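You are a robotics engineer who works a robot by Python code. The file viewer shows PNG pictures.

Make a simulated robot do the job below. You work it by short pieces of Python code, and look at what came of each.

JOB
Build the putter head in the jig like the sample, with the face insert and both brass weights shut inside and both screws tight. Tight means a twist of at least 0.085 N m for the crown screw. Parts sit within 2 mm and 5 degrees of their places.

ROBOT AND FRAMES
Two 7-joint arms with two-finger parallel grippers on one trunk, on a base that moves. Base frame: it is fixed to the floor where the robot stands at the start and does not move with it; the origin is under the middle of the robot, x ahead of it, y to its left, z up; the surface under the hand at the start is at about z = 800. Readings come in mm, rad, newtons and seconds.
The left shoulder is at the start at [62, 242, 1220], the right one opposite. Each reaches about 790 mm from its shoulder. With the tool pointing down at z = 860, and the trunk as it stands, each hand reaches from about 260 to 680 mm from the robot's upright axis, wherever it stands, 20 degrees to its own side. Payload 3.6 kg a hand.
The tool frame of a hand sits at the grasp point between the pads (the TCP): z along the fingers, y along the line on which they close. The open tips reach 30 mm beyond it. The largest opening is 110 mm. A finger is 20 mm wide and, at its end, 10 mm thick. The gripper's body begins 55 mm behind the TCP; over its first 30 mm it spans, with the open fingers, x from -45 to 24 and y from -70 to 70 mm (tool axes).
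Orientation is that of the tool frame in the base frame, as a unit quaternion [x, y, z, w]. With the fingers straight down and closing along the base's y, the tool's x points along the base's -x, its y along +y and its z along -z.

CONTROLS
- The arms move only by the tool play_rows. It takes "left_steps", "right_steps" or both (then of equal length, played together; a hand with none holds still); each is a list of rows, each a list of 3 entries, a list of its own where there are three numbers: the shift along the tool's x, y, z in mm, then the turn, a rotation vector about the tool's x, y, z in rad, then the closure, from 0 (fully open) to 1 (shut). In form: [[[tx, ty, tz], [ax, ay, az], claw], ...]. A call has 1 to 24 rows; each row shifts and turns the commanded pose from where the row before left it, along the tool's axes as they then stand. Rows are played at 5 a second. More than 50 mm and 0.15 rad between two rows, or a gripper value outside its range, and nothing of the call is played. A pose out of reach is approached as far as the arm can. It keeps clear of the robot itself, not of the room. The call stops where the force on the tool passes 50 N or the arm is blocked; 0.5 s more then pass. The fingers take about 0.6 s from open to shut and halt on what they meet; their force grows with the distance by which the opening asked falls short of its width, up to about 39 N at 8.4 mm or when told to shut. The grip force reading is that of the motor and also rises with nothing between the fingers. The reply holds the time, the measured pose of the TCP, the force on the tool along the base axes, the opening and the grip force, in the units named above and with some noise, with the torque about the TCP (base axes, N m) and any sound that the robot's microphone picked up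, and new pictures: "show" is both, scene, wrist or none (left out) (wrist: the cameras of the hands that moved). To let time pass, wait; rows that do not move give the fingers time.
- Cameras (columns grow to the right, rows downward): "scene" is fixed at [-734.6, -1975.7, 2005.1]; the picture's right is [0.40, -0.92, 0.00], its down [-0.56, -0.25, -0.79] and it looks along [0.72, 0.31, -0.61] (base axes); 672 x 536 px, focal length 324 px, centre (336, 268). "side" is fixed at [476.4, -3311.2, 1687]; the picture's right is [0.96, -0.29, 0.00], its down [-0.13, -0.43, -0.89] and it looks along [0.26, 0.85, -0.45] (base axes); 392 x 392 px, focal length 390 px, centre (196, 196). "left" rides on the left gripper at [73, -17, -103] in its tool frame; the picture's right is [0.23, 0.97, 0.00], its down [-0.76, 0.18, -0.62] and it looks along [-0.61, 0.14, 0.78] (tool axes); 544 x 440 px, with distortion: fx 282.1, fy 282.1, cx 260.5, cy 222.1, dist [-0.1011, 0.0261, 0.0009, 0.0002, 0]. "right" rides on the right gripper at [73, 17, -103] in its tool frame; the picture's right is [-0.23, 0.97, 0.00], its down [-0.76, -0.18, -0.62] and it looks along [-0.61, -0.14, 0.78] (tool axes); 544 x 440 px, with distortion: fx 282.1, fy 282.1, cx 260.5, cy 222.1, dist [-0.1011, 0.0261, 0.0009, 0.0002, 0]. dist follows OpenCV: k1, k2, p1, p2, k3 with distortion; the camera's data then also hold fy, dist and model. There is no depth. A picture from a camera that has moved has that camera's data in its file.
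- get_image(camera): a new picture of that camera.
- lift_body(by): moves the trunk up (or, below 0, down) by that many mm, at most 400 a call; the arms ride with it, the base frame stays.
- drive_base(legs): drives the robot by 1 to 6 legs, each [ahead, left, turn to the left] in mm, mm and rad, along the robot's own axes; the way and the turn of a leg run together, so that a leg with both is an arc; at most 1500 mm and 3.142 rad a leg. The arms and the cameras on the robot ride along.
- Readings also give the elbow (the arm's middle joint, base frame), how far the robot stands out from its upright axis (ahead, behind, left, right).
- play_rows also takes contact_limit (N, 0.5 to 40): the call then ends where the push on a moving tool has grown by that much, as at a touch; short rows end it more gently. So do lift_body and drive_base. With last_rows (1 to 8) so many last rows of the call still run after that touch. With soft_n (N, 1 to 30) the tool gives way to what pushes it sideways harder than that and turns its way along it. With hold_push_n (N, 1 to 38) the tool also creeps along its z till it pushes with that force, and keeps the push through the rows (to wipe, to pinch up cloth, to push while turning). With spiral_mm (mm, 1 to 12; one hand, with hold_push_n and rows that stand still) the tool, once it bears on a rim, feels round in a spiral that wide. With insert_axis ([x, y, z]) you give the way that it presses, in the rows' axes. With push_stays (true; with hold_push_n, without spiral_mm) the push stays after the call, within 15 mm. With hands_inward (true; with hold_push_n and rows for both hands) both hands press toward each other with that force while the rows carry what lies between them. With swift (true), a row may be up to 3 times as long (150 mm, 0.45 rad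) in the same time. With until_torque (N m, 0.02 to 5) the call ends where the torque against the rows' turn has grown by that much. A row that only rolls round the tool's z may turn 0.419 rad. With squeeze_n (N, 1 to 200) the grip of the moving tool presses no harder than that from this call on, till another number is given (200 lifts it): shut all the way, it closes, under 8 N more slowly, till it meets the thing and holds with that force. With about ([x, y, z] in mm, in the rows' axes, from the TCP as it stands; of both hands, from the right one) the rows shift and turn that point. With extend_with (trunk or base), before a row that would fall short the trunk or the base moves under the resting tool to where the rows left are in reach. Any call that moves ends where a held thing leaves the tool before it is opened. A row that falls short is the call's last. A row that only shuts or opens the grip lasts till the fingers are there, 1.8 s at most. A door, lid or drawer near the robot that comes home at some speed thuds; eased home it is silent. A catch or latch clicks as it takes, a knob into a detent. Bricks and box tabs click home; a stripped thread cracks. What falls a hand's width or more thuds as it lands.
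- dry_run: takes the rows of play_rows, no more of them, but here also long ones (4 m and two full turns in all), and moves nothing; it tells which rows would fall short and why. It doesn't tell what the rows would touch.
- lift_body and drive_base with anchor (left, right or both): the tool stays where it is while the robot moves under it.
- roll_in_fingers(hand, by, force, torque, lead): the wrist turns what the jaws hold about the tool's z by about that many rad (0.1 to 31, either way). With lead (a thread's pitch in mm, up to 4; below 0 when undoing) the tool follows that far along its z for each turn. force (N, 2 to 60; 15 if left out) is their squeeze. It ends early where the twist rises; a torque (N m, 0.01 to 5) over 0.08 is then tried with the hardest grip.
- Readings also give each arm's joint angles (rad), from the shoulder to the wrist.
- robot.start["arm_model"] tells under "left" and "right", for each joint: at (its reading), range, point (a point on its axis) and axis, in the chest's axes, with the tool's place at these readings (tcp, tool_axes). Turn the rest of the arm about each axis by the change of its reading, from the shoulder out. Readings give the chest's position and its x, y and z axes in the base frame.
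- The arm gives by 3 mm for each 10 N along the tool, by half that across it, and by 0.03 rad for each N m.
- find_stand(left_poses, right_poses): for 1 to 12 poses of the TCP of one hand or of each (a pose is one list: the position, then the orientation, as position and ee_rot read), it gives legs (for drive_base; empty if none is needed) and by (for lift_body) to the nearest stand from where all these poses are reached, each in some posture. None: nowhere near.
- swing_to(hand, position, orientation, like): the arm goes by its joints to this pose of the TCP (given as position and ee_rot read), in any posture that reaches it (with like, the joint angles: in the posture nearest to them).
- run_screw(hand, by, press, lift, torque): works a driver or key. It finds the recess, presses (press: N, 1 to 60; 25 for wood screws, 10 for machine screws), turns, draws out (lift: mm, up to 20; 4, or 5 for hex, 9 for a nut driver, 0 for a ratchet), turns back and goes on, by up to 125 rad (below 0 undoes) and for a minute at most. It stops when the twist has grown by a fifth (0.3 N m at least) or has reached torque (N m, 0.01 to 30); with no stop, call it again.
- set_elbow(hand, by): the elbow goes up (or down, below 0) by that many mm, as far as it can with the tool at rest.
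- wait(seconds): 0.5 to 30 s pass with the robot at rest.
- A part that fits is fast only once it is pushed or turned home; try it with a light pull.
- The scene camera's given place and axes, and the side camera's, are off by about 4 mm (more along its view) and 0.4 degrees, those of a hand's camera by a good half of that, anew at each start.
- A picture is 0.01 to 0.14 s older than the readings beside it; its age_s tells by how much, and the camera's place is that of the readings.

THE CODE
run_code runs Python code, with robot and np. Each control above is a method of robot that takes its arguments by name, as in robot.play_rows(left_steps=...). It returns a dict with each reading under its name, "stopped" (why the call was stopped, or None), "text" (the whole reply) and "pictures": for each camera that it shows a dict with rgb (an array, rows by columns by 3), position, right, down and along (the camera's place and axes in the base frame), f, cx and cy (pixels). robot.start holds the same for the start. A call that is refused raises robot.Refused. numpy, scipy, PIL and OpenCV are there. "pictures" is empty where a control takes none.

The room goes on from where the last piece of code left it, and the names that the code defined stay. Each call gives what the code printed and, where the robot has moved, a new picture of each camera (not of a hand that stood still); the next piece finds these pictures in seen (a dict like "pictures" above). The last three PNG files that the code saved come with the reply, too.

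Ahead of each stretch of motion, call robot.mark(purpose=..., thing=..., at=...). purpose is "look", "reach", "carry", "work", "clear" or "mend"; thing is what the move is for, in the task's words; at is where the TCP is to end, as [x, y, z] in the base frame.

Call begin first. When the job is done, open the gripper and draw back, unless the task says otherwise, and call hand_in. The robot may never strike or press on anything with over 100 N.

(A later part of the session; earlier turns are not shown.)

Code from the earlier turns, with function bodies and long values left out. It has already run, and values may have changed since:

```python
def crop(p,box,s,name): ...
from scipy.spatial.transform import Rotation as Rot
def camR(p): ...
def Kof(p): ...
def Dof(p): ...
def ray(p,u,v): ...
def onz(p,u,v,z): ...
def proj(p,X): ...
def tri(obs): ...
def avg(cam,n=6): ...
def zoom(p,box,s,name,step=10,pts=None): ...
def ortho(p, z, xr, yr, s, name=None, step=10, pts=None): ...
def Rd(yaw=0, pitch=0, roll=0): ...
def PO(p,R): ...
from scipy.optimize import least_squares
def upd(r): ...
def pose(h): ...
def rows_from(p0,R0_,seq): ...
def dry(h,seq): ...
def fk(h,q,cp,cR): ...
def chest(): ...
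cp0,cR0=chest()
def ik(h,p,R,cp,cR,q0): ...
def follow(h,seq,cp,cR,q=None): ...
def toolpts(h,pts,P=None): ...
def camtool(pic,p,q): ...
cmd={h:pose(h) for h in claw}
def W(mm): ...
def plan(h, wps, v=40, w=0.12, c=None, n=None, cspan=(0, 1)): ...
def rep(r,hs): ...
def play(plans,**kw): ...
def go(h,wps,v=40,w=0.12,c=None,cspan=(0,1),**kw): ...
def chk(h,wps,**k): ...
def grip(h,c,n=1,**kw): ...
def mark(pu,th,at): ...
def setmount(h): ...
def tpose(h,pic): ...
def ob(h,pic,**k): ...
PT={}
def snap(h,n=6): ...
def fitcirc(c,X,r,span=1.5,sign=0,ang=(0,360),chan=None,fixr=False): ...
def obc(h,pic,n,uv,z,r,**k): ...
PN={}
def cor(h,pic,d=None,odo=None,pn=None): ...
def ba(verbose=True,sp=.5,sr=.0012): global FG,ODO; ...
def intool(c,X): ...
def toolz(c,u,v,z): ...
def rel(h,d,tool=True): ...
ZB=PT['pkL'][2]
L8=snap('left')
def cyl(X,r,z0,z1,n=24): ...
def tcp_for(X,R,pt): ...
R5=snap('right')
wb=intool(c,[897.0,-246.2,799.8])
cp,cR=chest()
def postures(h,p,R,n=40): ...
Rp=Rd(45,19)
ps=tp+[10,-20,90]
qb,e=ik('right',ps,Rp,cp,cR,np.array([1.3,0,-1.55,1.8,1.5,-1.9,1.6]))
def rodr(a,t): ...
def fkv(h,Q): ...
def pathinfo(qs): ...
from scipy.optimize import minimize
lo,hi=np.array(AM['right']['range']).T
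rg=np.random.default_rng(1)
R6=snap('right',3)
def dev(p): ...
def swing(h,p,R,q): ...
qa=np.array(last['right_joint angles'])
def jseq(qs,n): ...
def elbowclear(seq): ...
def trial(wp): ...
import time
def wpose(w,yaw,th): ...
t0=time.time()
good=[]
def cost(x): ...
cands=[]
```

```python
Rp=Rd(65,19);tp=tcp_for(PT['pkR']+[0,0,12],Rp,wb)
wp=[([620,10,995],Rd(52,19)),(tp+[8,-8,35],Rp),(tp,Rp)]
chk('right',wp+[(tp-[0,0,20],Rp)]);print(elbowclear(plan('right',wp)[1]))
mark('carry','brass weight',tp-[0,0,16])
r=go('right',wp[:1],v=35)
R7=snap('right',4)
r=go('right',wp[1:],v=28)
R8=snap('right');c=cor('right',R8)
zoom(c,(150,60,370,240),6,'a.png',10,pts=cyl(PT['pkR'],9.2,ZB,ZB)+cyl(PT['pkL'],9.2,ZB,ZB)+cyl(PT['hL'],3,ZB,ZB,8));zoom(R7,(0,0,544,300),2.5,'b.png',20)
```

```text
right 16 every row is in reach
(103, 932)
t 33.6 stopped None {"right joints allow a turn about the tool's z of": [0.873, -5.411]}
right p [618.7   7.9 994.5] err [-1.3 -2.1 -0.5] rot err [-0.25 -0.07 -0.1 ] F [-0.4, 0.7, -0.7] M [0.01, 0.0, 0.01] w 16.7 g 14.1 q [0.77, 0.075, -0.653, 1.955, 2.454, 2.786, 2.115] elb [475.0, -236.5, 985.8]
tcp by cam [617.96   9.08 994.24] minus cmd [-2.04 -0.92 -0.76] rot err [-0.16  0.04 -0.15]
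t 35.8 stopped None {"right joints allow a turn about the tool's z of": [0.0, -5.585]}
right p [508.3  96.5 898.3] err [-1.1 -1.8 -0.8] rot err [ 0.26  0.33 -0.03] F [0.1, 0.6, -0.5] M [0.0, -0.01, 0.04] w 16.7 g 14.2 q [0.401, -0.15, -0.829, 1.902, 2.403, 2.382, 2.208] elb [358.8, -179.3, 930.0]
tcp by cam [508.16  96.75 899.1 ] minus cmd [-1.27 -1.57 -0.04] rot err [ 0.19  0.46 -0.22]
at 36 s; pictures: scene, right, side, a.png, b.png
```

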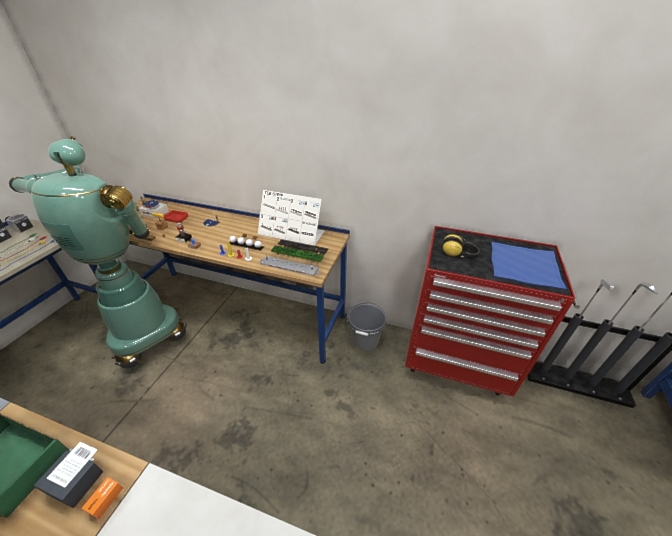

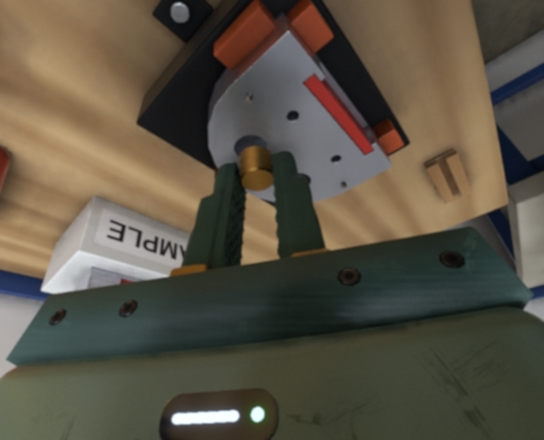

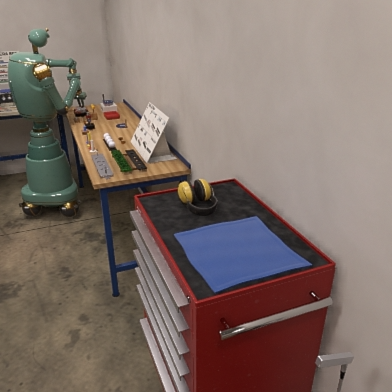

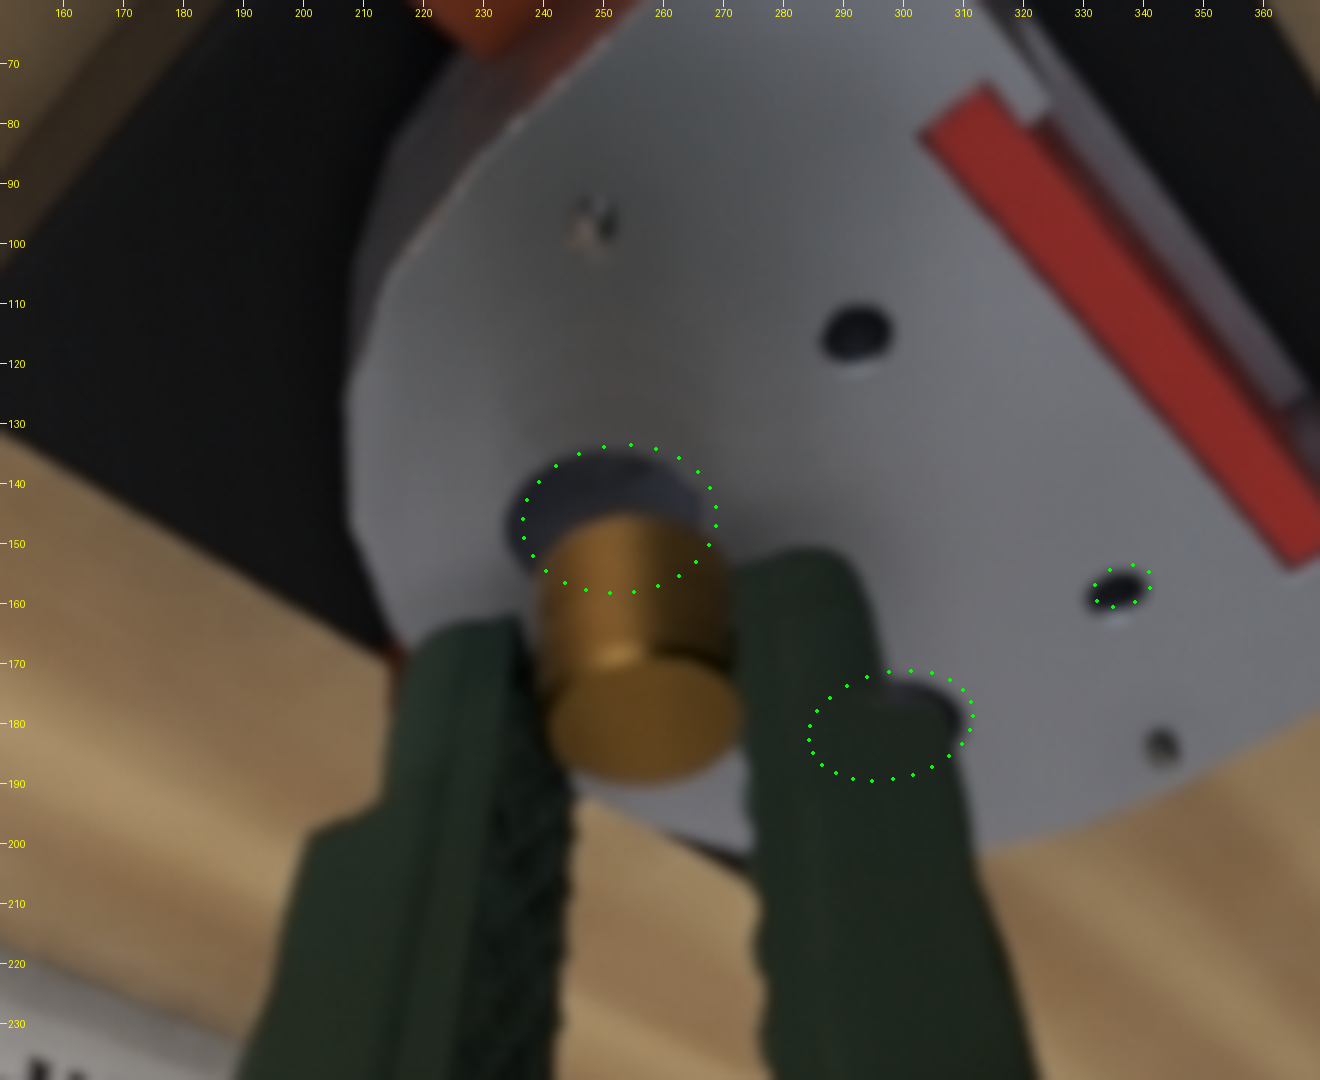

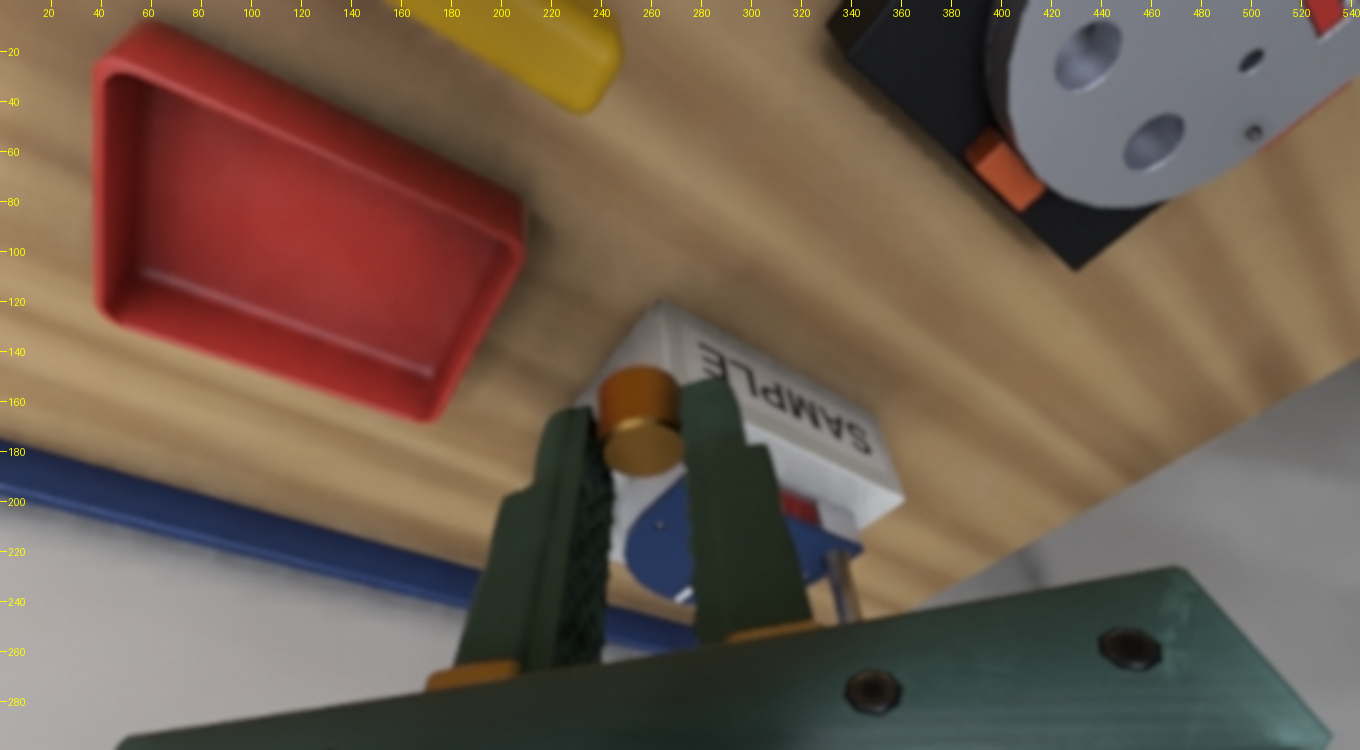

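```python
obc('right',R8,'hR',(292.3,114.8),ZB,3,sign=1);obc('right',R8,'hL',(335.5,158.3),ZB,3,sign=1)
obc('right',R8,'pkR',(250,146.8),ZB,9.2,sign=1,ang=(170,350),fixr=True)
obc('right',R7,'pkR',(434.6,21),ZB,9.2,sign=0);obc('right',R7,'pkL',(461,56),ZB,9.2,sign=0);obc('right',R7,'hL',(500,23.5),ZB,3,sign=1)
obc('left',L8,'pkL',proj(cor('left',L8),PT['pkL'])[0],ZB,9.2,sign=1,span=2.5);obc('left',L8,'pkR',proj(cor('left',L8),PT['pkR'])[0],ZB,9.2,sign=1,span=2.5)
L9=avg('left');zoom(L9,(190,165,290,255),10,'a.png',5);zoom(R8,(125,0,425,190),4.5,'b.png',10);zoom(R7,(330,0,544,120),6,'c.png',10)
```

```text
hR [292.35 115.31] [484.35 101.66 850.31] 2.91 0.05
hL [335.46 158.3 ] [480.73 145.96 850.31] 2.83 0.1
pkR [250.05 147.45] [514.5  104.04 850.31] 9.2 0.05
pkR [434.43  22.02] [513.53 104.83 850.31] 9.33 0.16
pkL [460.79  56.58] [509.87 149.03 850.31] 9.22 0.15
hL [500.07  23.71] [479.72 146.52 850.31] 2.9 0.15
pkL [241.34 205.94] [509.24 148.38 850.31] 8.4 0.17
pkR [236.58 221.77] [512.86 105.09 850.31] 8.17 0.25
at 36 s; pictures: a.png, b.png, c.png
```

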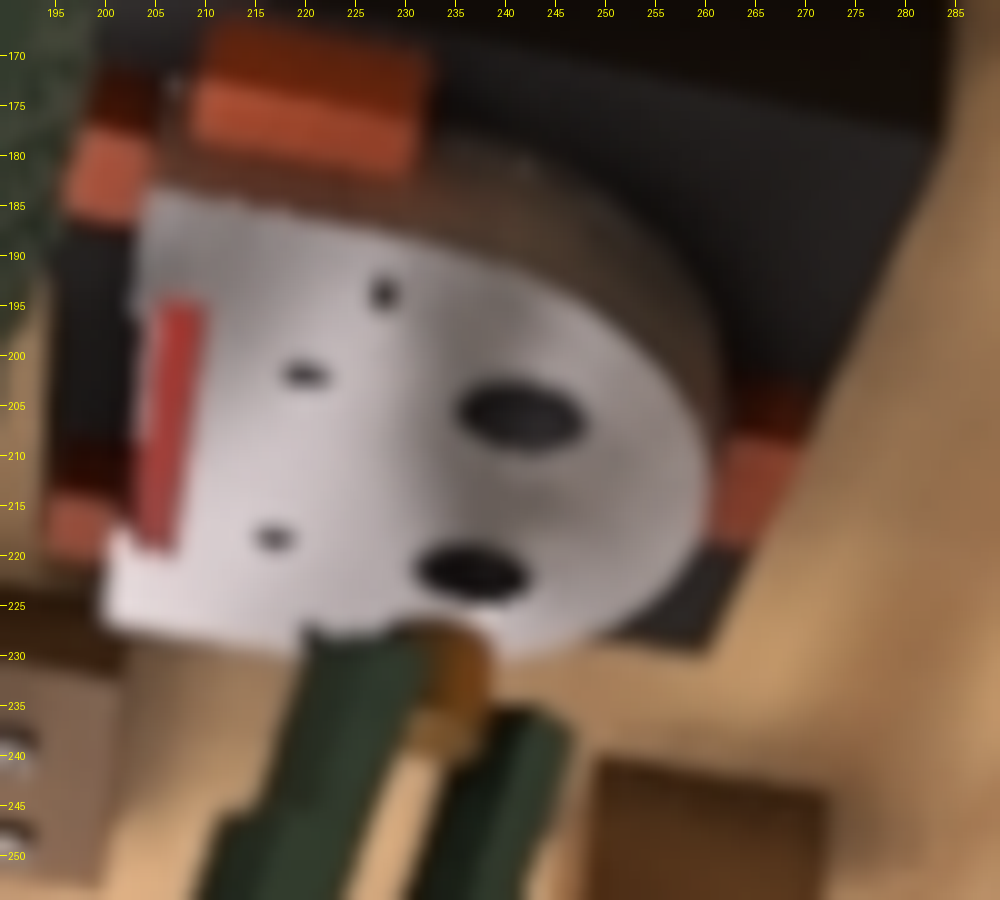

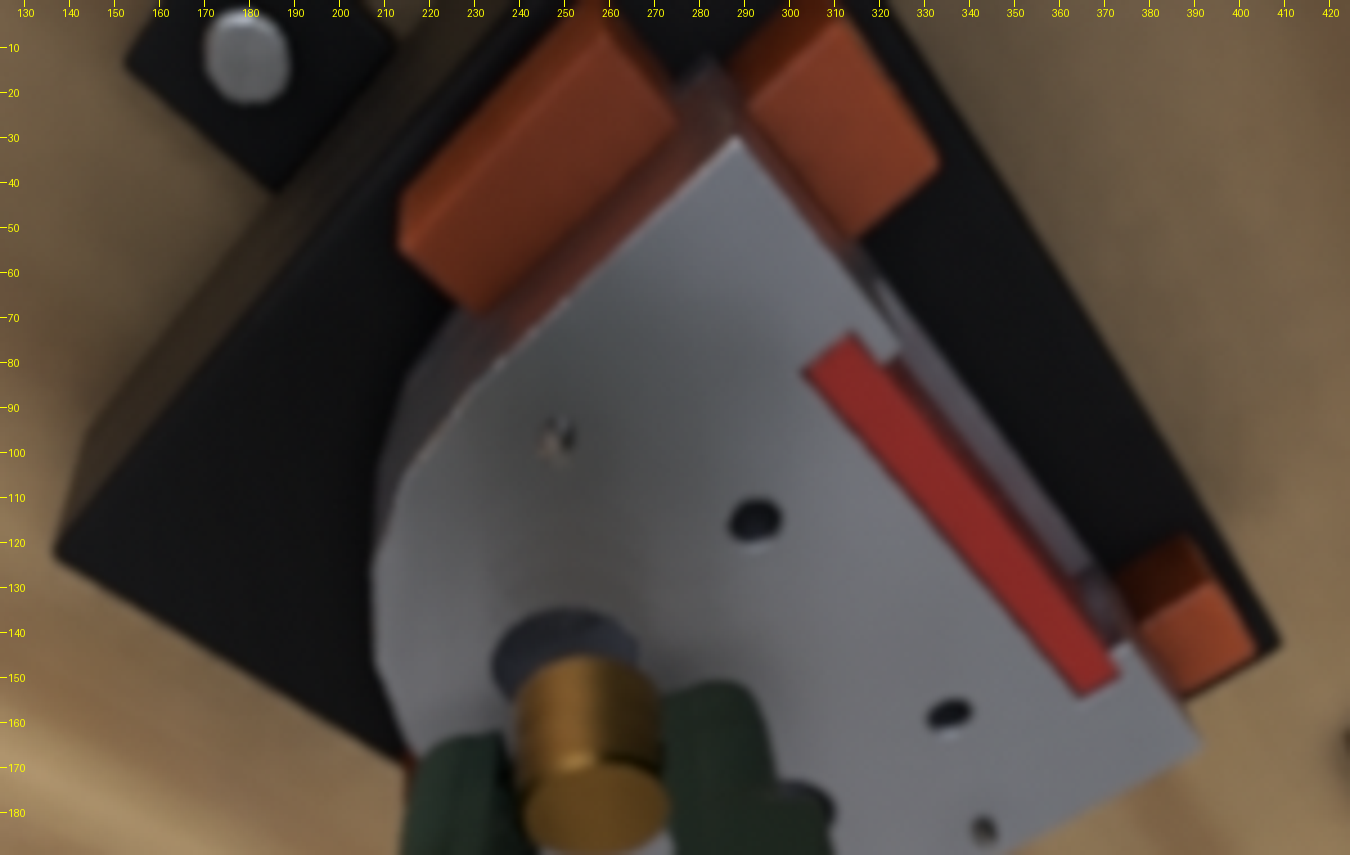

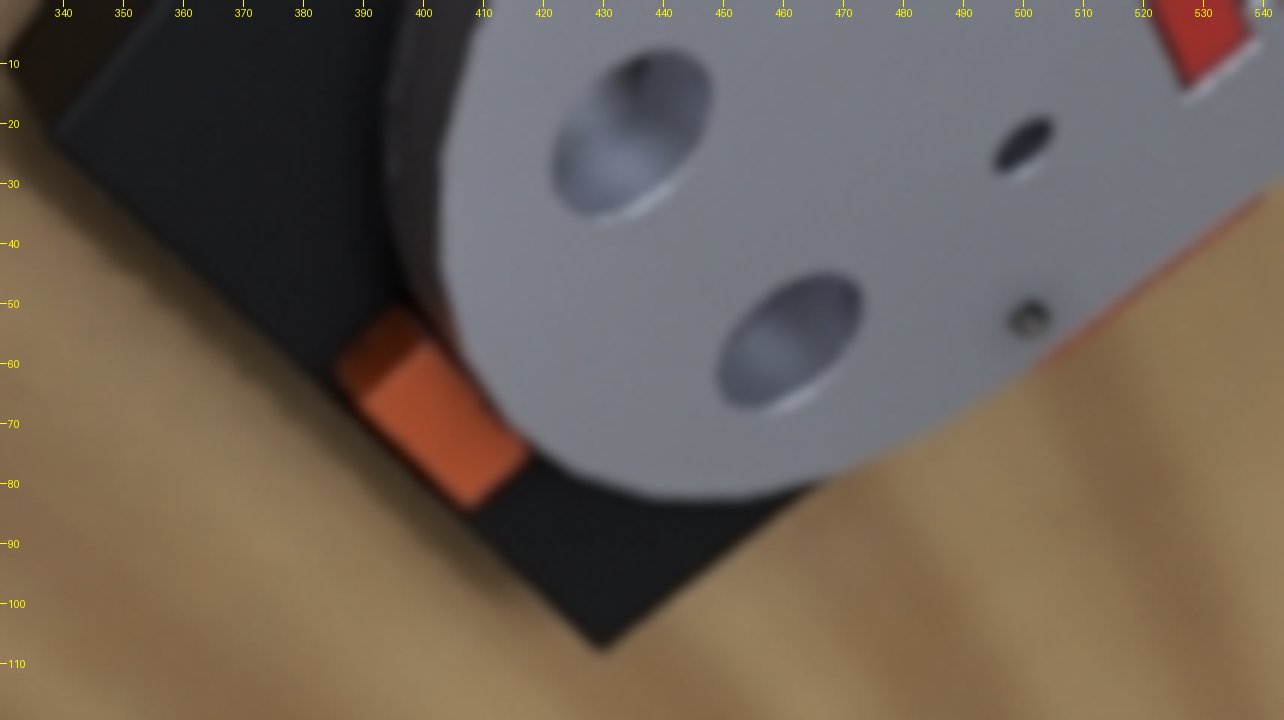

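```python
ob('right',R8,cR=(288,29.3),cL=(392,165),jr=(136,122.5))
ob('right',R7,jc=(429.7,108.5),jr=(338,22))
ob('left',L8,hL=(219.9,202),hR=(216.9,218.3),cR=(199.2,227.2),cL=(204.3,183),jr=(260.2,230.2),jc=(284,178.7))
ba(['pkL','pkR','hL','hR','cL','cR','jc','jr','w2','ccB','st','ht']);ZB=PT['pkL'][2];c=cor('right',R8)
c5=cor('right',R5);ax=c5['tcp'][1].inv().apply([0,0,1]);print('axis',ax)
def heldcyl(c,b,ax,r,hh,n=28):
    e1=np.cross(ax,[0,1,0]);e1/=np.linalg.norm(e1);e2=np.cross(ax,e1)
    return c['tcp'][0]+c['tcp'][1].apply([b+ax*z+r*(np.cos(a)*e1+np.sin(a)*e2) for z in(0,hh) for a in np.linspace(0,2*np.pi,n,endpoint=False)])
for z in (813,814,815):
    X,rr,e=fitcirc(dict(c5,rgb=R6['rgb']),onz(c5,256.7,179.5,z),8.2,span=1,ang=(-80,81));print(z,X.round(2),rr,intool(c5,X).round(2),intool(c5,X-[0,0,14]).round(2))
zoom(c,(220,125,290,200),12,'a.png',5,pts=heldcyl(c,wb,ax,8.8,14))
print('weight bottom',c['tcp'][0]+c['tcp'][1].apply(wb),'pocket',fitcirc(c,PT['pkR'],9.2,sign=1,ang=(170,350),fixr=True))
```

```text
L [-0.22  1.49  0.45] [-0.11 -0.06 -0.34] R [-2.55  0.25  1.06] [-0.09 -0.22  0.08] fing [-0.42  0.51 -0.41] odo [-6.599e-01  9.837e-01  3.000e-04] cost 85.4 136 sd [0.36 0.32 0.69] [0.38 0.32 0.7 ]
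{'L0': [-0.0, 0.0, 0.3], 'L1': [-0.1, -0.1, -0.1], 'L4': [0.5, -0.4, 0.5], 'L5': [-0.1, -0.1, 0.1], 'R8': [-0.6, 0.6, -0.5], 'R7': [-0.1, -0.2, -0.2], 'L8': [-0.0, -0.1, -0.0], 'L2': [-0.2, 0.4, -0.1], 'L3': [0.6, -0.1, 0.1], 'R1': [0.4, -0.2, 0.1], 'R2': [-0.1, 0.8, 0.3], 'R3': [-0.5, -0.5, -0.1], 'R4': [0.2, -0.1, -0.3]}
pkR [513.5 104.2 850.4] [0.3 0.3 0.7] [0.1, 0.2, 0.3, 0.1, 0.2, 0.2, 0.3]
pkL [509.8 147.9 850.5] [0.3 0.3 0.7] [0.2, 0.1, 0.1, 0.0, 0.2, 0.2]
jc [550.5 200.8 828.8] [0.3 0.3 0.7] [0.6, 0.1, 0.3, 0.4, 0.3]
hL [480.  145.5 850.5] [0.3 0.3 0.7] [0.2, 0.2, 0.0, 0.2, 0.3, 0.0]
hR [483.6 101.7 850.5] [0.3 0.4 0.7] [0.2, 0.1, 0.1]
cL [453.4 177.1 850.5] [0.3 0.3 0.7] [0.3, 0.3, 0.1, 0.5]
cR [462.5  65.7 850.5] [0.3 0.4 0.7] [0.4, 0.1, 0.9]
ht [ 812.7 -367.6  860.5] [1.  0.5 1.6] [0.1, 0.1]
ccB [ 823.7 -265.2  803.9] [0.6 0.4 1.1] [0.2, 0.3, 0.2]
st [ 822.6 -321.4  803.9] [0.6 0.5 1.1] [0.4, 0.1, 0.2]
w2 [ 896.2 -246.4  813.5] [1.4 0.4 1.6] [0.6, 0.1, 0.4]
jr [562.4  59.  828.4] [0.4 0.4 0.8] [0.2, 0.3, 0.4]
axis [-3.25500626e-01  4.92855533e-04 -9.45541697e-01]
813 [ 898.49 -246.16  813.  ] 8.695758778481238 [-0.59 -0.51 24.92] [ 3.96 -0.52 38.16]
814 [ 897.35 -246.01  814.  ] 8.609133290165394 [ 0.15 -0.33 23.61] [ 4.7  -0.33 36.85]
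815 [ 896.2  -245.87  815.  ] 8.535037637070593 [ 0.9  -0.14 22.29] [ 5.46 -0.14 35.53]
weight bottom [510.78208892 103.71627515 862.0266907 ] pocket (array([513.60656503, 104.26845807, 850.38217537]), np.float64(9.2), 0.053222821940265064)
at 36 s; pictures: a.png
```

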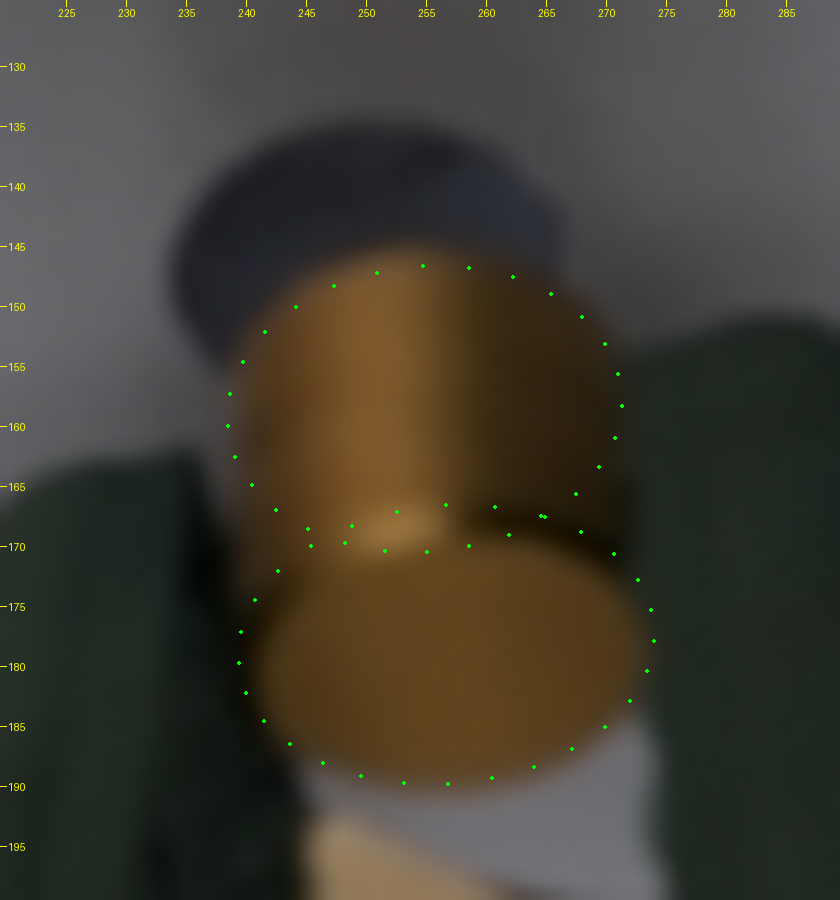

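```python
wb=np.array([5.6,-.25,37.3]);d=PT['pkR']+[0,0,1.5]-(c['tcp'][0]+c['tcp'][1].apply(wb));print(d)
r=go('right',[(rel('right',d*[1,1,.7],False),None),(rel('right',d,False),None)],v=4,contact_limit=4)
R9=snap('right')
def locate(h,pic,items):
    # shift the picture's pose so that known holes match
    PN.pop(id(pic),None);c=cor(h,pic);uv=[];X=[]
    for n,r_,kw in items:
        Y,rr,e=fitcirc(c,PT[n],r_,**kw);uv.append(proj(c,Y)[0]);X.append(PT[n]);print(n,(Y-PT[n]).round(2),round(rr,2),round(e,2))
    s=least_squares(lambda x:np.r_[x/([.7]*3+[.001]*3),((proj(cor(h,pic,pn=x),X)-uv)/.25).ravel()],np.zeros(6),x_scale='jac');PN[id(pic)]=s.x;print('shift',s.x[:3].round(2));return cor(h,pic)
c=locate('right',R9,[('hR',3,dict(sign=1)),('hL',3,dict(sign=1))])
print('off',PT['pkR']-(c['tcp'][0]+c['tcp'][1].apply(wb)))
zoom(c,(220,125,290,200),12,'a.png',5,pts=cyl(PT['pkR'],9.25,ZB,ZB))
L9=avg('left');zoom(L9,(210,200,260,250),16,'b.png',5)
```

```text
[ 3.07538663  0.69454738 -9.62742339]
t 37.3 stopped None {"right joints allow a turn about the tool's z of": [0.0, -5.585]}
right p [510.5  97.2 889.9] err [-2.  -1.8  0.4] rot err [ 0.26  0.33 -0.03] F [0.6, 0.4, -0.5] M [0.03, 0.0, 0.03] w 16.7 g 14.8 q [0.401, -0.141, -0.829, 1.874, 2.45, 2.32, 2.246] elb [360.6, -179.3, 933.2]
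tcp by cam [511.39  99.   889.13] minus cmd [-1.12 -0.01 -0.38] rot err [ 0.16  0.49 -0.13]
hR [0.02 0.54 0.  ] 2.98 0.05
hL [0.04 0.61 0.  ] 2.82 0.1
shift [ 0.03 -0.35 -0.23]
off [-0.7584298  -0.6432717  -1.41929704]
at 37 s; pictures: scene, right, side, a.png, b.png
```

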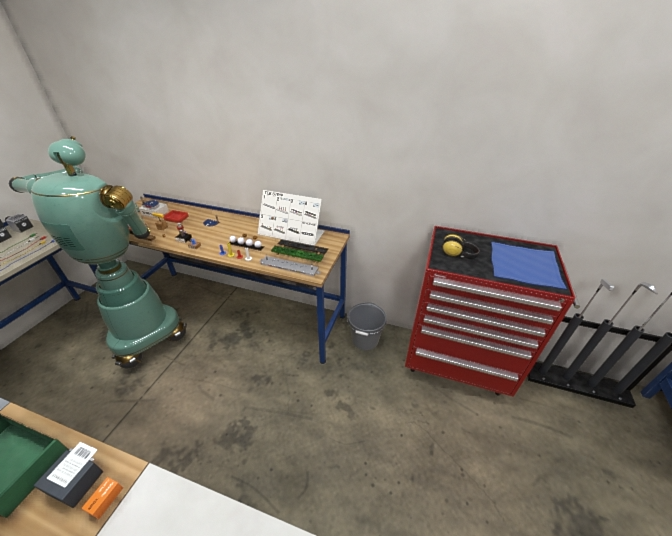

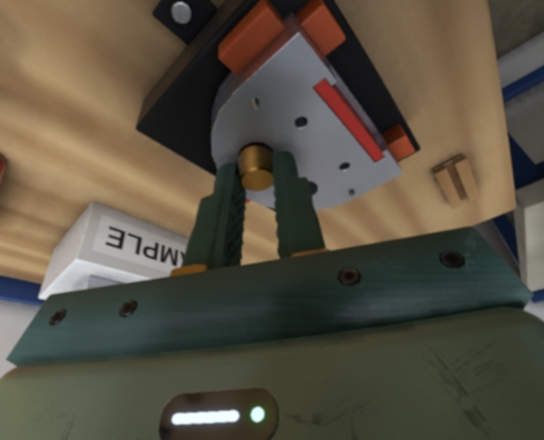

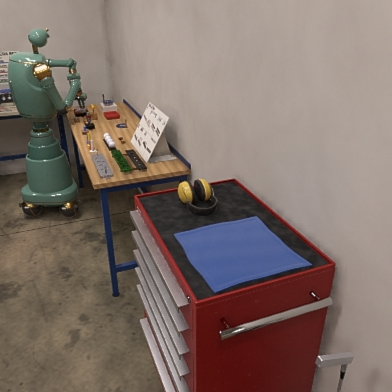

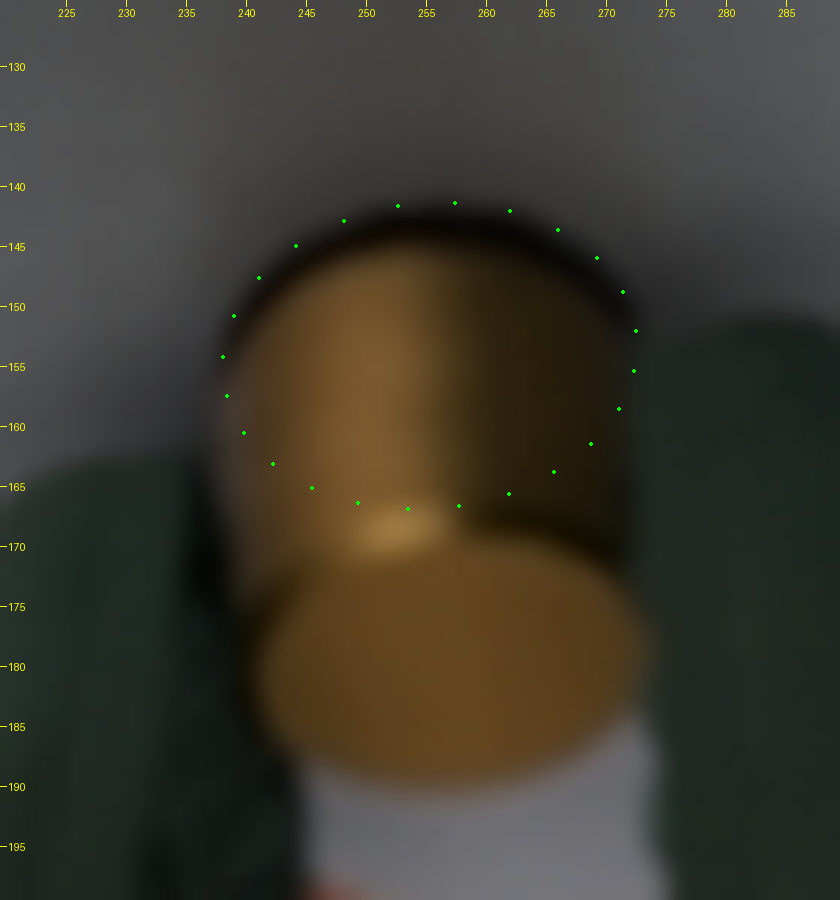

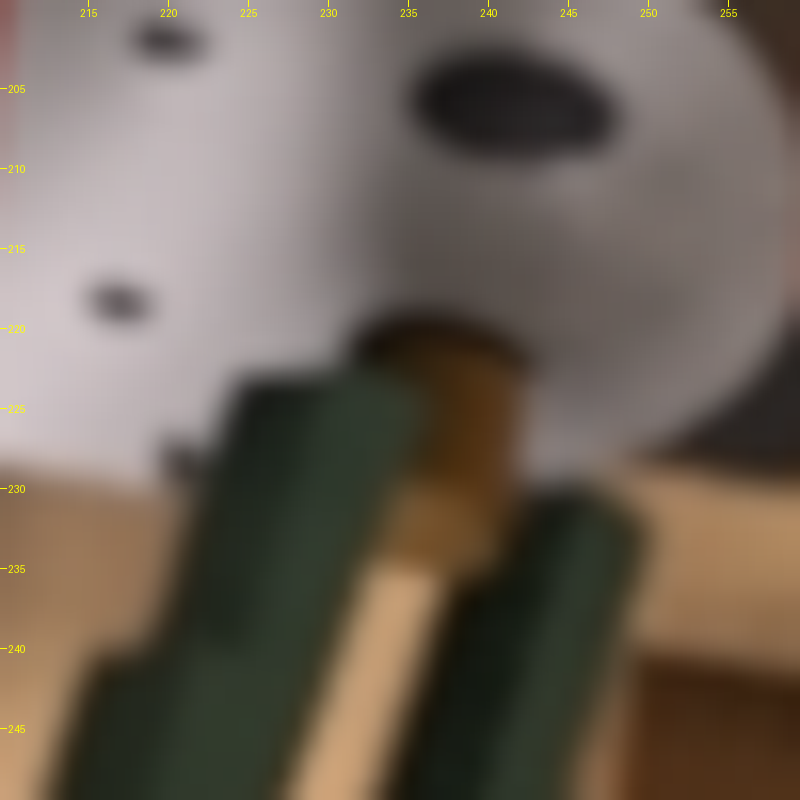

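```python
r=go('right',[(rel('right',[-.5,-.3,-1.2],False),None),(rel('right',[-.5,-.3,-6.2],False),None)],v=2,contact_limit=3)
R10=snap('right');c=locate('right',R10,[('hR',3,dict(sign=1)),('hL',3,dict(sign=1))])
print('off',PT['pkR']-(c['tcp'][0]+c['tcp'][1].apply(wb)))
zoom(c,(220,125,290,200),12,'a.png',5,pts=cyl(PT['pkR'],9.25,ZB,ZB))
```

```text
t 38.8 stopped None {"right joints allow a turn about the tool's z of": [0.0, -5.585]}
right p [510.2  97.3 882.8] err [-1.8 -1.4 -0.5] rot err [ 0.16  0.27 -0.05] F [2.2, 0.9, 0.0] M [0.04, -0.05, 0.0] w 16.7 g 14.1 q [0.396, -0.129, -0.84, 1.866, 2.478, 2.279, 2.281] elb [362.6, -182.5, 932.4]
tcp by cam [511.72  98.35 881.9 ] minus cmd [-0.3  -0.37 -1.4 ] rot err [ 0.07  0.29 -0.17]
hR [ 0.83 -0.74  0.  ] 2.94 0.09
hL [ 0.84 -1.1   0.  ] 2.76 0.11
shift [-0.96  0.37  0.5 ]
off [-0.23192208 -0.64284431  5.07891793]
at 39 s; pictures: scene, right, side, a.png
```

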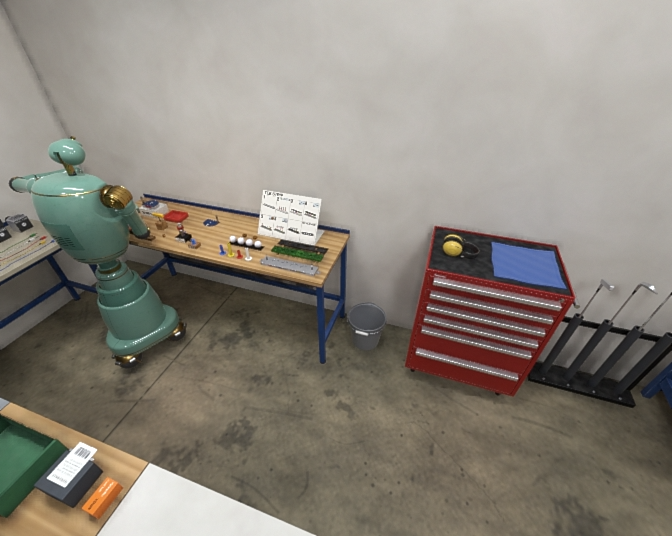

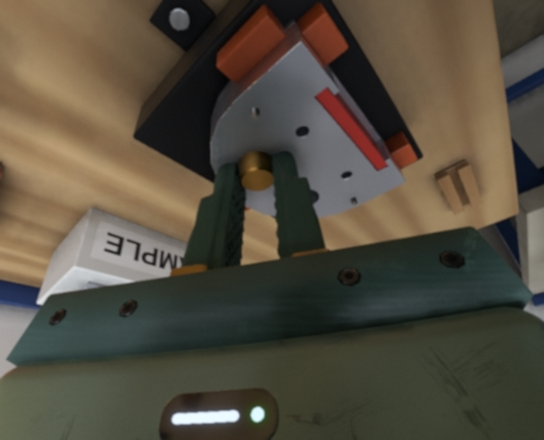

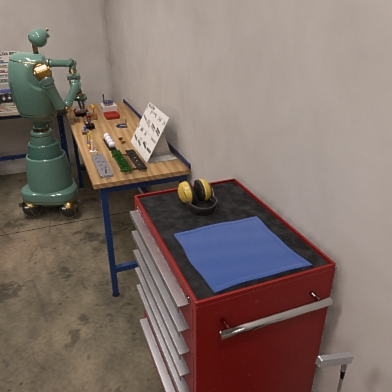

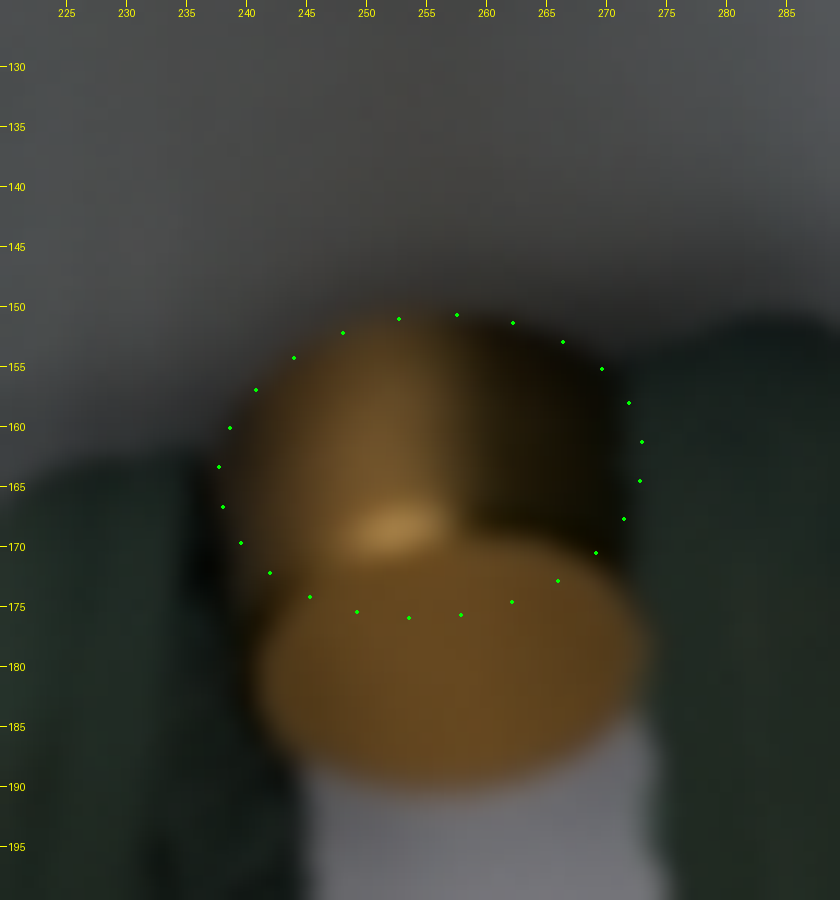

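```python
mark('clear','brass weight',cmd['right'][0])
r=grip('right',W(28))
R11=snap('right');zoom(R11,(210,115,300,200),10,'a.png',5)
```

```text
t 39.4 stopped None {'left_mean force': [0.0, -0.42, -0.01], 'right_mean force': [0.27, 0.06, 1.07], "right joints allow a turn about the tool's z of": [0.0, -5.585]}
right p [510.5  96.9 882.5] err [-1.5 -1.8 -0.8] rot err [ 0.15  0.28 -0.11] F [0.1, -1.6, 1.8] M [-0.05, -0.03, 0.0] w 28.0 g 0.0 q [0.394, -0.127, -0.84, 1.868, 2.477, 2.281, 2.279] elb [359.0, -185.5, 929.6]
tcp by cam [510.17  96.61 881.96] minus cmd [-1.84 -2.1  -1.35] rot err [ 0.08  0.34 -0.12]
at 39 s; pictures: scene, right, side, a.png
```

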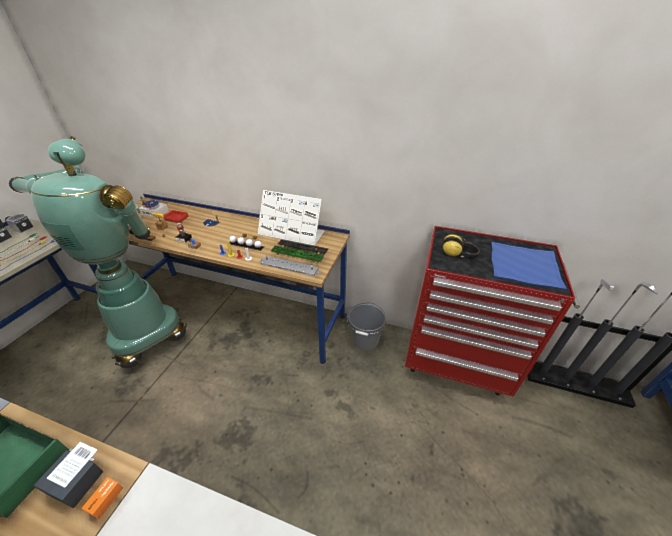

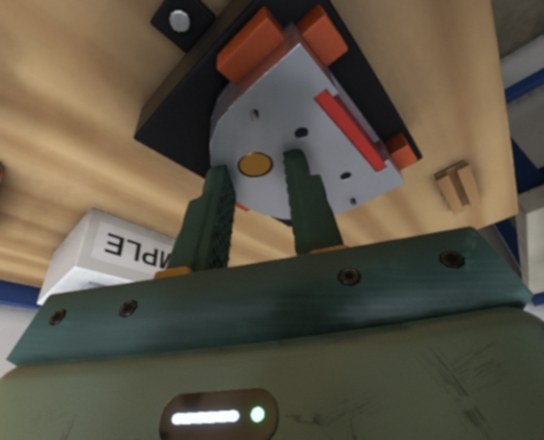

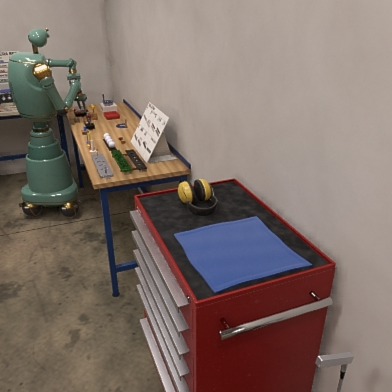

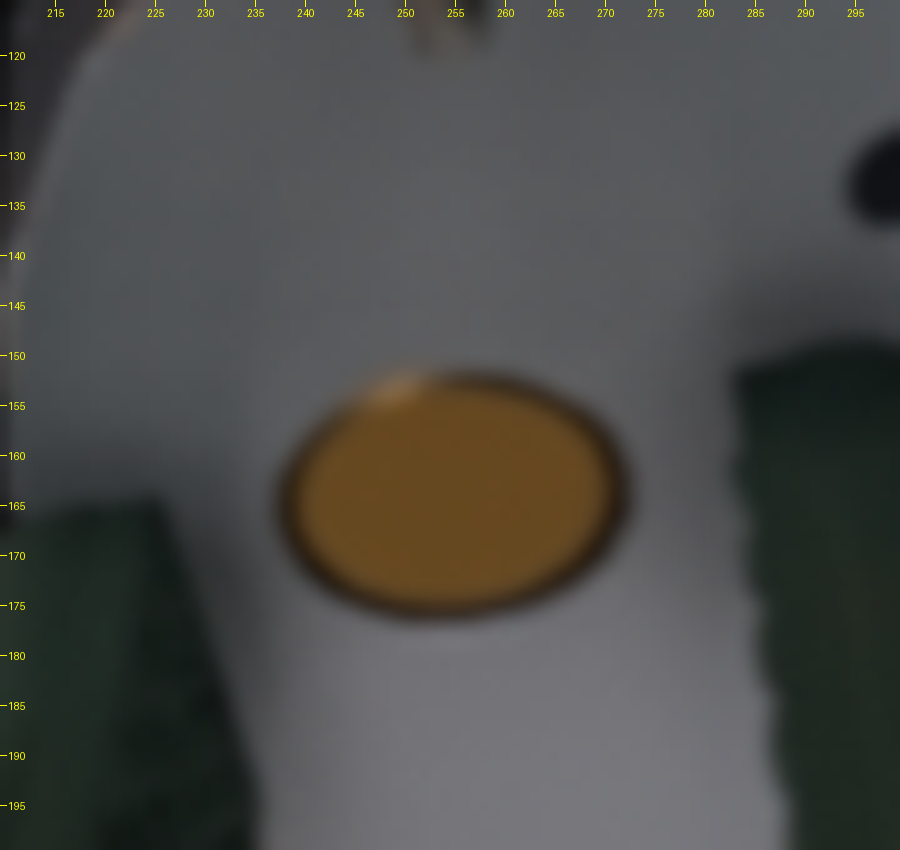

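```python
cpS,cRS=cp.copy(),cR
def ikv(h,p,R,q0,lo,hi):
    Rm=R.as_matrix()
    def f(Q):
        a,b,_=fkv(h,Q);return np.c_[a-p,150*(b-Rm).reshape(-1,9),.3*(Q-q0)]
    s=least_squares(lambda q:f(q[None])[0],np.clip(q0,lo+1e-3,hi-1e-3),jac=lambda q:((lambda F:(F[1:]-F[0]).T/1e-5)(f(np.vstack([q,q+1e-5*np.eye(7)])))),bounds=(lo,hi),max_nfev=40)
    return s.x,np.linalg.norm(s.fun[:12])
loR=lo+.12;hiR=hi-.12;loR[1]=-.27;loR[3]=.5;loR[4]=1;loR[5]=.5
loL=lo+.15;hiL=hi-.15;loL[1]=-.25;loL[3]=.6;hiL[2]=-1.2;hiL[5]=-.5
hos=np.array([465.,167,900])
for hd in (0,.17,.35):
  for bx in (0,50,100):
    for by in (-160,-110,-60,-10,40):
        B=Rot.from_euler('z',hd);cp=B.apply([42,0,1222.4])+[bx,by,0];cR=B*cR0
        q,e=ikv('right',hos,Rd(186),np.array([.9,-.2,-1,1.2,2.7,2.3,.3]),loR,hiR);q2_,e2=ikv('right',hos+[10,-60,90],Rd(170),q,loR,hiR)
        es=[ikv('left',np.array(p_),Rd(-40),np.array([1.2,.3,-1.5,1.6,1.7,-1.9,1.5]),loL,hiL)[1] for p_ in ([510,-158,838],[456,-98,850],[588,-62,905],[588,-62,990],[482,145,960])]
        print(hd,bx,by,'R',round(e,1),round(e2,1),q.round(2),'L',np.round(es))
cp,cR=cpS,cRS
```

```text
0 0 -160 R 186.2 146.6 [ 0.76 -0.27 -1.17  1.44  2.74  1.81  0.59] L [0. 0. 0. 0. 0.]
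0 0 -110 R 148.1 105.1 [ 0.79 -0.27 -1.1   1.42  2.74  1.99  0.43] L [0. 0. 0. 0. 0.]
0 0 -60 R 109.3 63.1 [ 0.83 -0.27 -1.03  1.38  2.74  2.13  0.29] L [11.  0.  3.  0.  0.]
0 0 -10 R 70.1 21.4 [ 0.87 -0.27 -0.97  1.31  2.74  2.24  0.17] L [41.  0. 19. 10.  0.]
0 0 40 R 31.0 0.0 [ 0.91 -0.27 -0.91  1.23  2.74  2.32  0.05] L [74. 14. 40. 33.  0.]
0 50 -160 R 173.0 134.5 [ 0.72 -0.27 -1.21  1.5   2.74  1.87  0.62] L [0. 0. 0. 0. 0.]
0 50 -110 R 134.0 91.8 [ 0.75 -0.27 -1.15  1.49  2.74  2.05  0.47] L [0. 0. 0. 0. 0.]
0 50 -60 R 94.2 48.3 [ 0.79 -0.27 -1.09  1.45  2.74  2.2   0.34] L [0. 0. 0. 0. 0.]
0 50 -10 R 53.6 4.6 [ 0.84 -0.27 -1.05  1.39  2.74  2.32  0.22] L [23.  0.  0.  0.  0.]
0 50 40 R 12.9 12.3 [ 0.88 -0.27 -1.01  1.31  2.74  2.41  0.11] L [58.  0. 15.  8.  0.]
0 100 -160 R 162.2 125.9 [ 0.67 -0.27 -1.26  1.56  2.74  1.91  0.65] L [0. 0. 0. 0. 0.]
0 100 -110 R 122.7 82.6 [ 0.71 -0.27 -1.21  1.55  2.74  2.1   0.52] L [0. 0. 0. 0. 0.]
0 100 -60 R 82.2 38.1 [ 0.76 -0.27 -1.16  1.52  2.74  2.26  0.4 ] L [0. 0. 0. 0. 0.]
0 100 -10 R 40.8 12.5 [ 0.81 -0.27 -1.13  1.47  2.74  2.39  0.28] L [10.  0.  0.  0.  0.]
0 100 40 R 0.0 27.4 [ 0.86 -0.27 -1.11  1.41  2.74  2.5   0.19] L [45.  0.  0.  0.  0.]
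0.17 0 -160 R 139.4 89.9 [ 0.84 -0.27 -1.    1.33  2.74  2.01  0.48] L [0. 0. 8. 0. 0.]
0.17 0 -110 R 98.8 46.7 [ 0.88 -0.27 -0.94  1.28  2.74  2.14  0.35] L [26.  0. 19. 10.  0.]
0.17 0 -60 R 57.8 3.9 [ 0.91 -0.27 -0.88  1.21  2.74  2.23  0.24] L [55.  0. 35. 28.  0.]
0.17 0 -10 R 17.0 0.0 [ 0.95 -0.27 -0.84  1.13  2.74  2.3   0.14] L [86. 25. 59. 52.  0.]
0.17 0 40 R 0.0 12.8 [ 0.93 -0.17 -0.85  1.23  2.74  2.41  0.06] L [120.  58.  86.  79.   0.]
0.17 50 -160 R 128.7 80.1 [ 0.81 -0.27 -1.06  1.4   2.74  2.06  0.53] L [0. 0. 0. 0. 0.]
0.17 50 -110 R 87.3 35.5 [ 0.84 -0.27 -1.01  1.36  2.74  2.2   0.41] L [3. 0. 0. 0. 0.]
0.17 50 -60 R 45.2 0.0 [ 0.87 -0.27 -0.97  1.3   2.74  2.31  0.3 ] L [35.  0.  6.  0.  0.]
0.17 50 -10 R 3.1 14.2 [ 0.91 -0.27 -0.94  1.22  2.74  2.4   0.2 ] L [68.  9. 32. 26.  0.]
0.17 50 40 R 0.0 28.2 [ 0.88 -0.11 -0.97  1.43  2.74  2.51  0.15] L [102.  44.  61.  56.   0.]
0.17 100 -160 R 121.0 74.5 [ 0.76 -0.27 -1.13  1.48  2.74  2.1   0.6 ] L [0. 0. 0. 0. 0.]
0.17 100 -110 R 79.2 29.2 [ 0.8  -0.27 -1.09  1.44  2.74  2.25  0.48] L [0. 0. 0. 0. 0.]
0.17 100 -60 R 36.5 10.7 [ 0.84 -0.27 -1.06  1.39  2.74  2.38  0.38] L [18.  0.  0.  0.  0.]
0.17 100 -10 R 0.0 27.4 [ 0.87 -0.24 -1.06  1.38  2.74  2.49  0.29] L [53.  0.  9.  4.  0.]
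0.17 100 40 R 0.0 39.2 [ 0.85 -0.08 -1.08  1.6   2.74  2.59  0.26] L [88. 33. 41. 36.  0.]
0.35 0 -160 R 83.2 26.2 [ 0.94 -0.27 -0.82  1.14  2.74  2.12  0.39] L [46.  0. 43. 36.  0.]
0.35 0 -110 R 41.2 0.0 [ 0.97 -0.27 -0.77  1.07  2.74  2.2   0.3 ] L [74. 12. 62. 55.  0.]
0.35 0 -60 R 0.0 0.1 [ 1.   -0.27 -0.74  0.98  2.74  2.27  0.21] L [103.  41.  84.  77.   0.]
0.35 0 -10 R 0.0 17.7 [ 0.93 -0.09 -0.8   1.26  2.74  2.43  0.16] L [135.  72. 109. 103.   0.]
0.35 0 40 R 0.0 30.3 [ 0.88  0.07 -0.81  1.48  2.74  2.53  0.11] L [168. 105. 137. 131.   0.]
0.35 50 -160 R 75.1 18.0 [ 0.9  -0.27 -0.9   1.24  2.74  2.19  0.46] L [21.  0. 10.  3.  0.]
0.35 50 -110 R 32.2 0.0 [ 0.92 -0.27 -0.87  1.18  2.74  2.29  0.37] L [50.  0. 31. 25.  0.]
0.35 50 -60 R 0.0 15.9 [ 0.93 -0.22 -0.87  1.19  2.74  2.39  0.29] L [81. 21. 55. 50.  0.]
0.35 50 -10 R 0.0 30.7 [ 0.88 -0.05 -0.91  1.44  2.74  2.52  0.26] L [114.  54.  82.  77.   0.]
0.35 50 40 R 0.0 41.2 [ 0.84  0.1  -0.92  1.65  2.74  2.61  0.22] L [148.  88. 112. 107.   0.]
0.35 100 -160 R 70.5 14.8 [ 0.86 -0.27 -0.99  1.33  2.74  2.25  0.54] L [0. 0. 0. 0. 0.]
0.35 100 -110 R 27.1 9.1 [ 0.88 -0.27 -0.97  1.28  2.74  2.36  0.45] L [30.  0.  2.  0.  0.]
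0.35 100 -60 R 0.0 27.2 [ 0.89 -0.2  -0.98  1.35  2.73  2.48  0.38] L [62.  4. 29. 25.  0.]
0.35 100 -10 R 0.0 40.0 [ 0.85 -0.04 -1.02  1.59  2.74  2.58  0.37] L [96. 39. 59. 55.  0.]
0.35 100 40 R 0.0 48.6 [ 0.82  0.12 -1.02  1.78  2.74  2.66  0.35] L [131.  74.  90.  87.   0.]
at 39 s; pictures: none, as the robot has not moved
```

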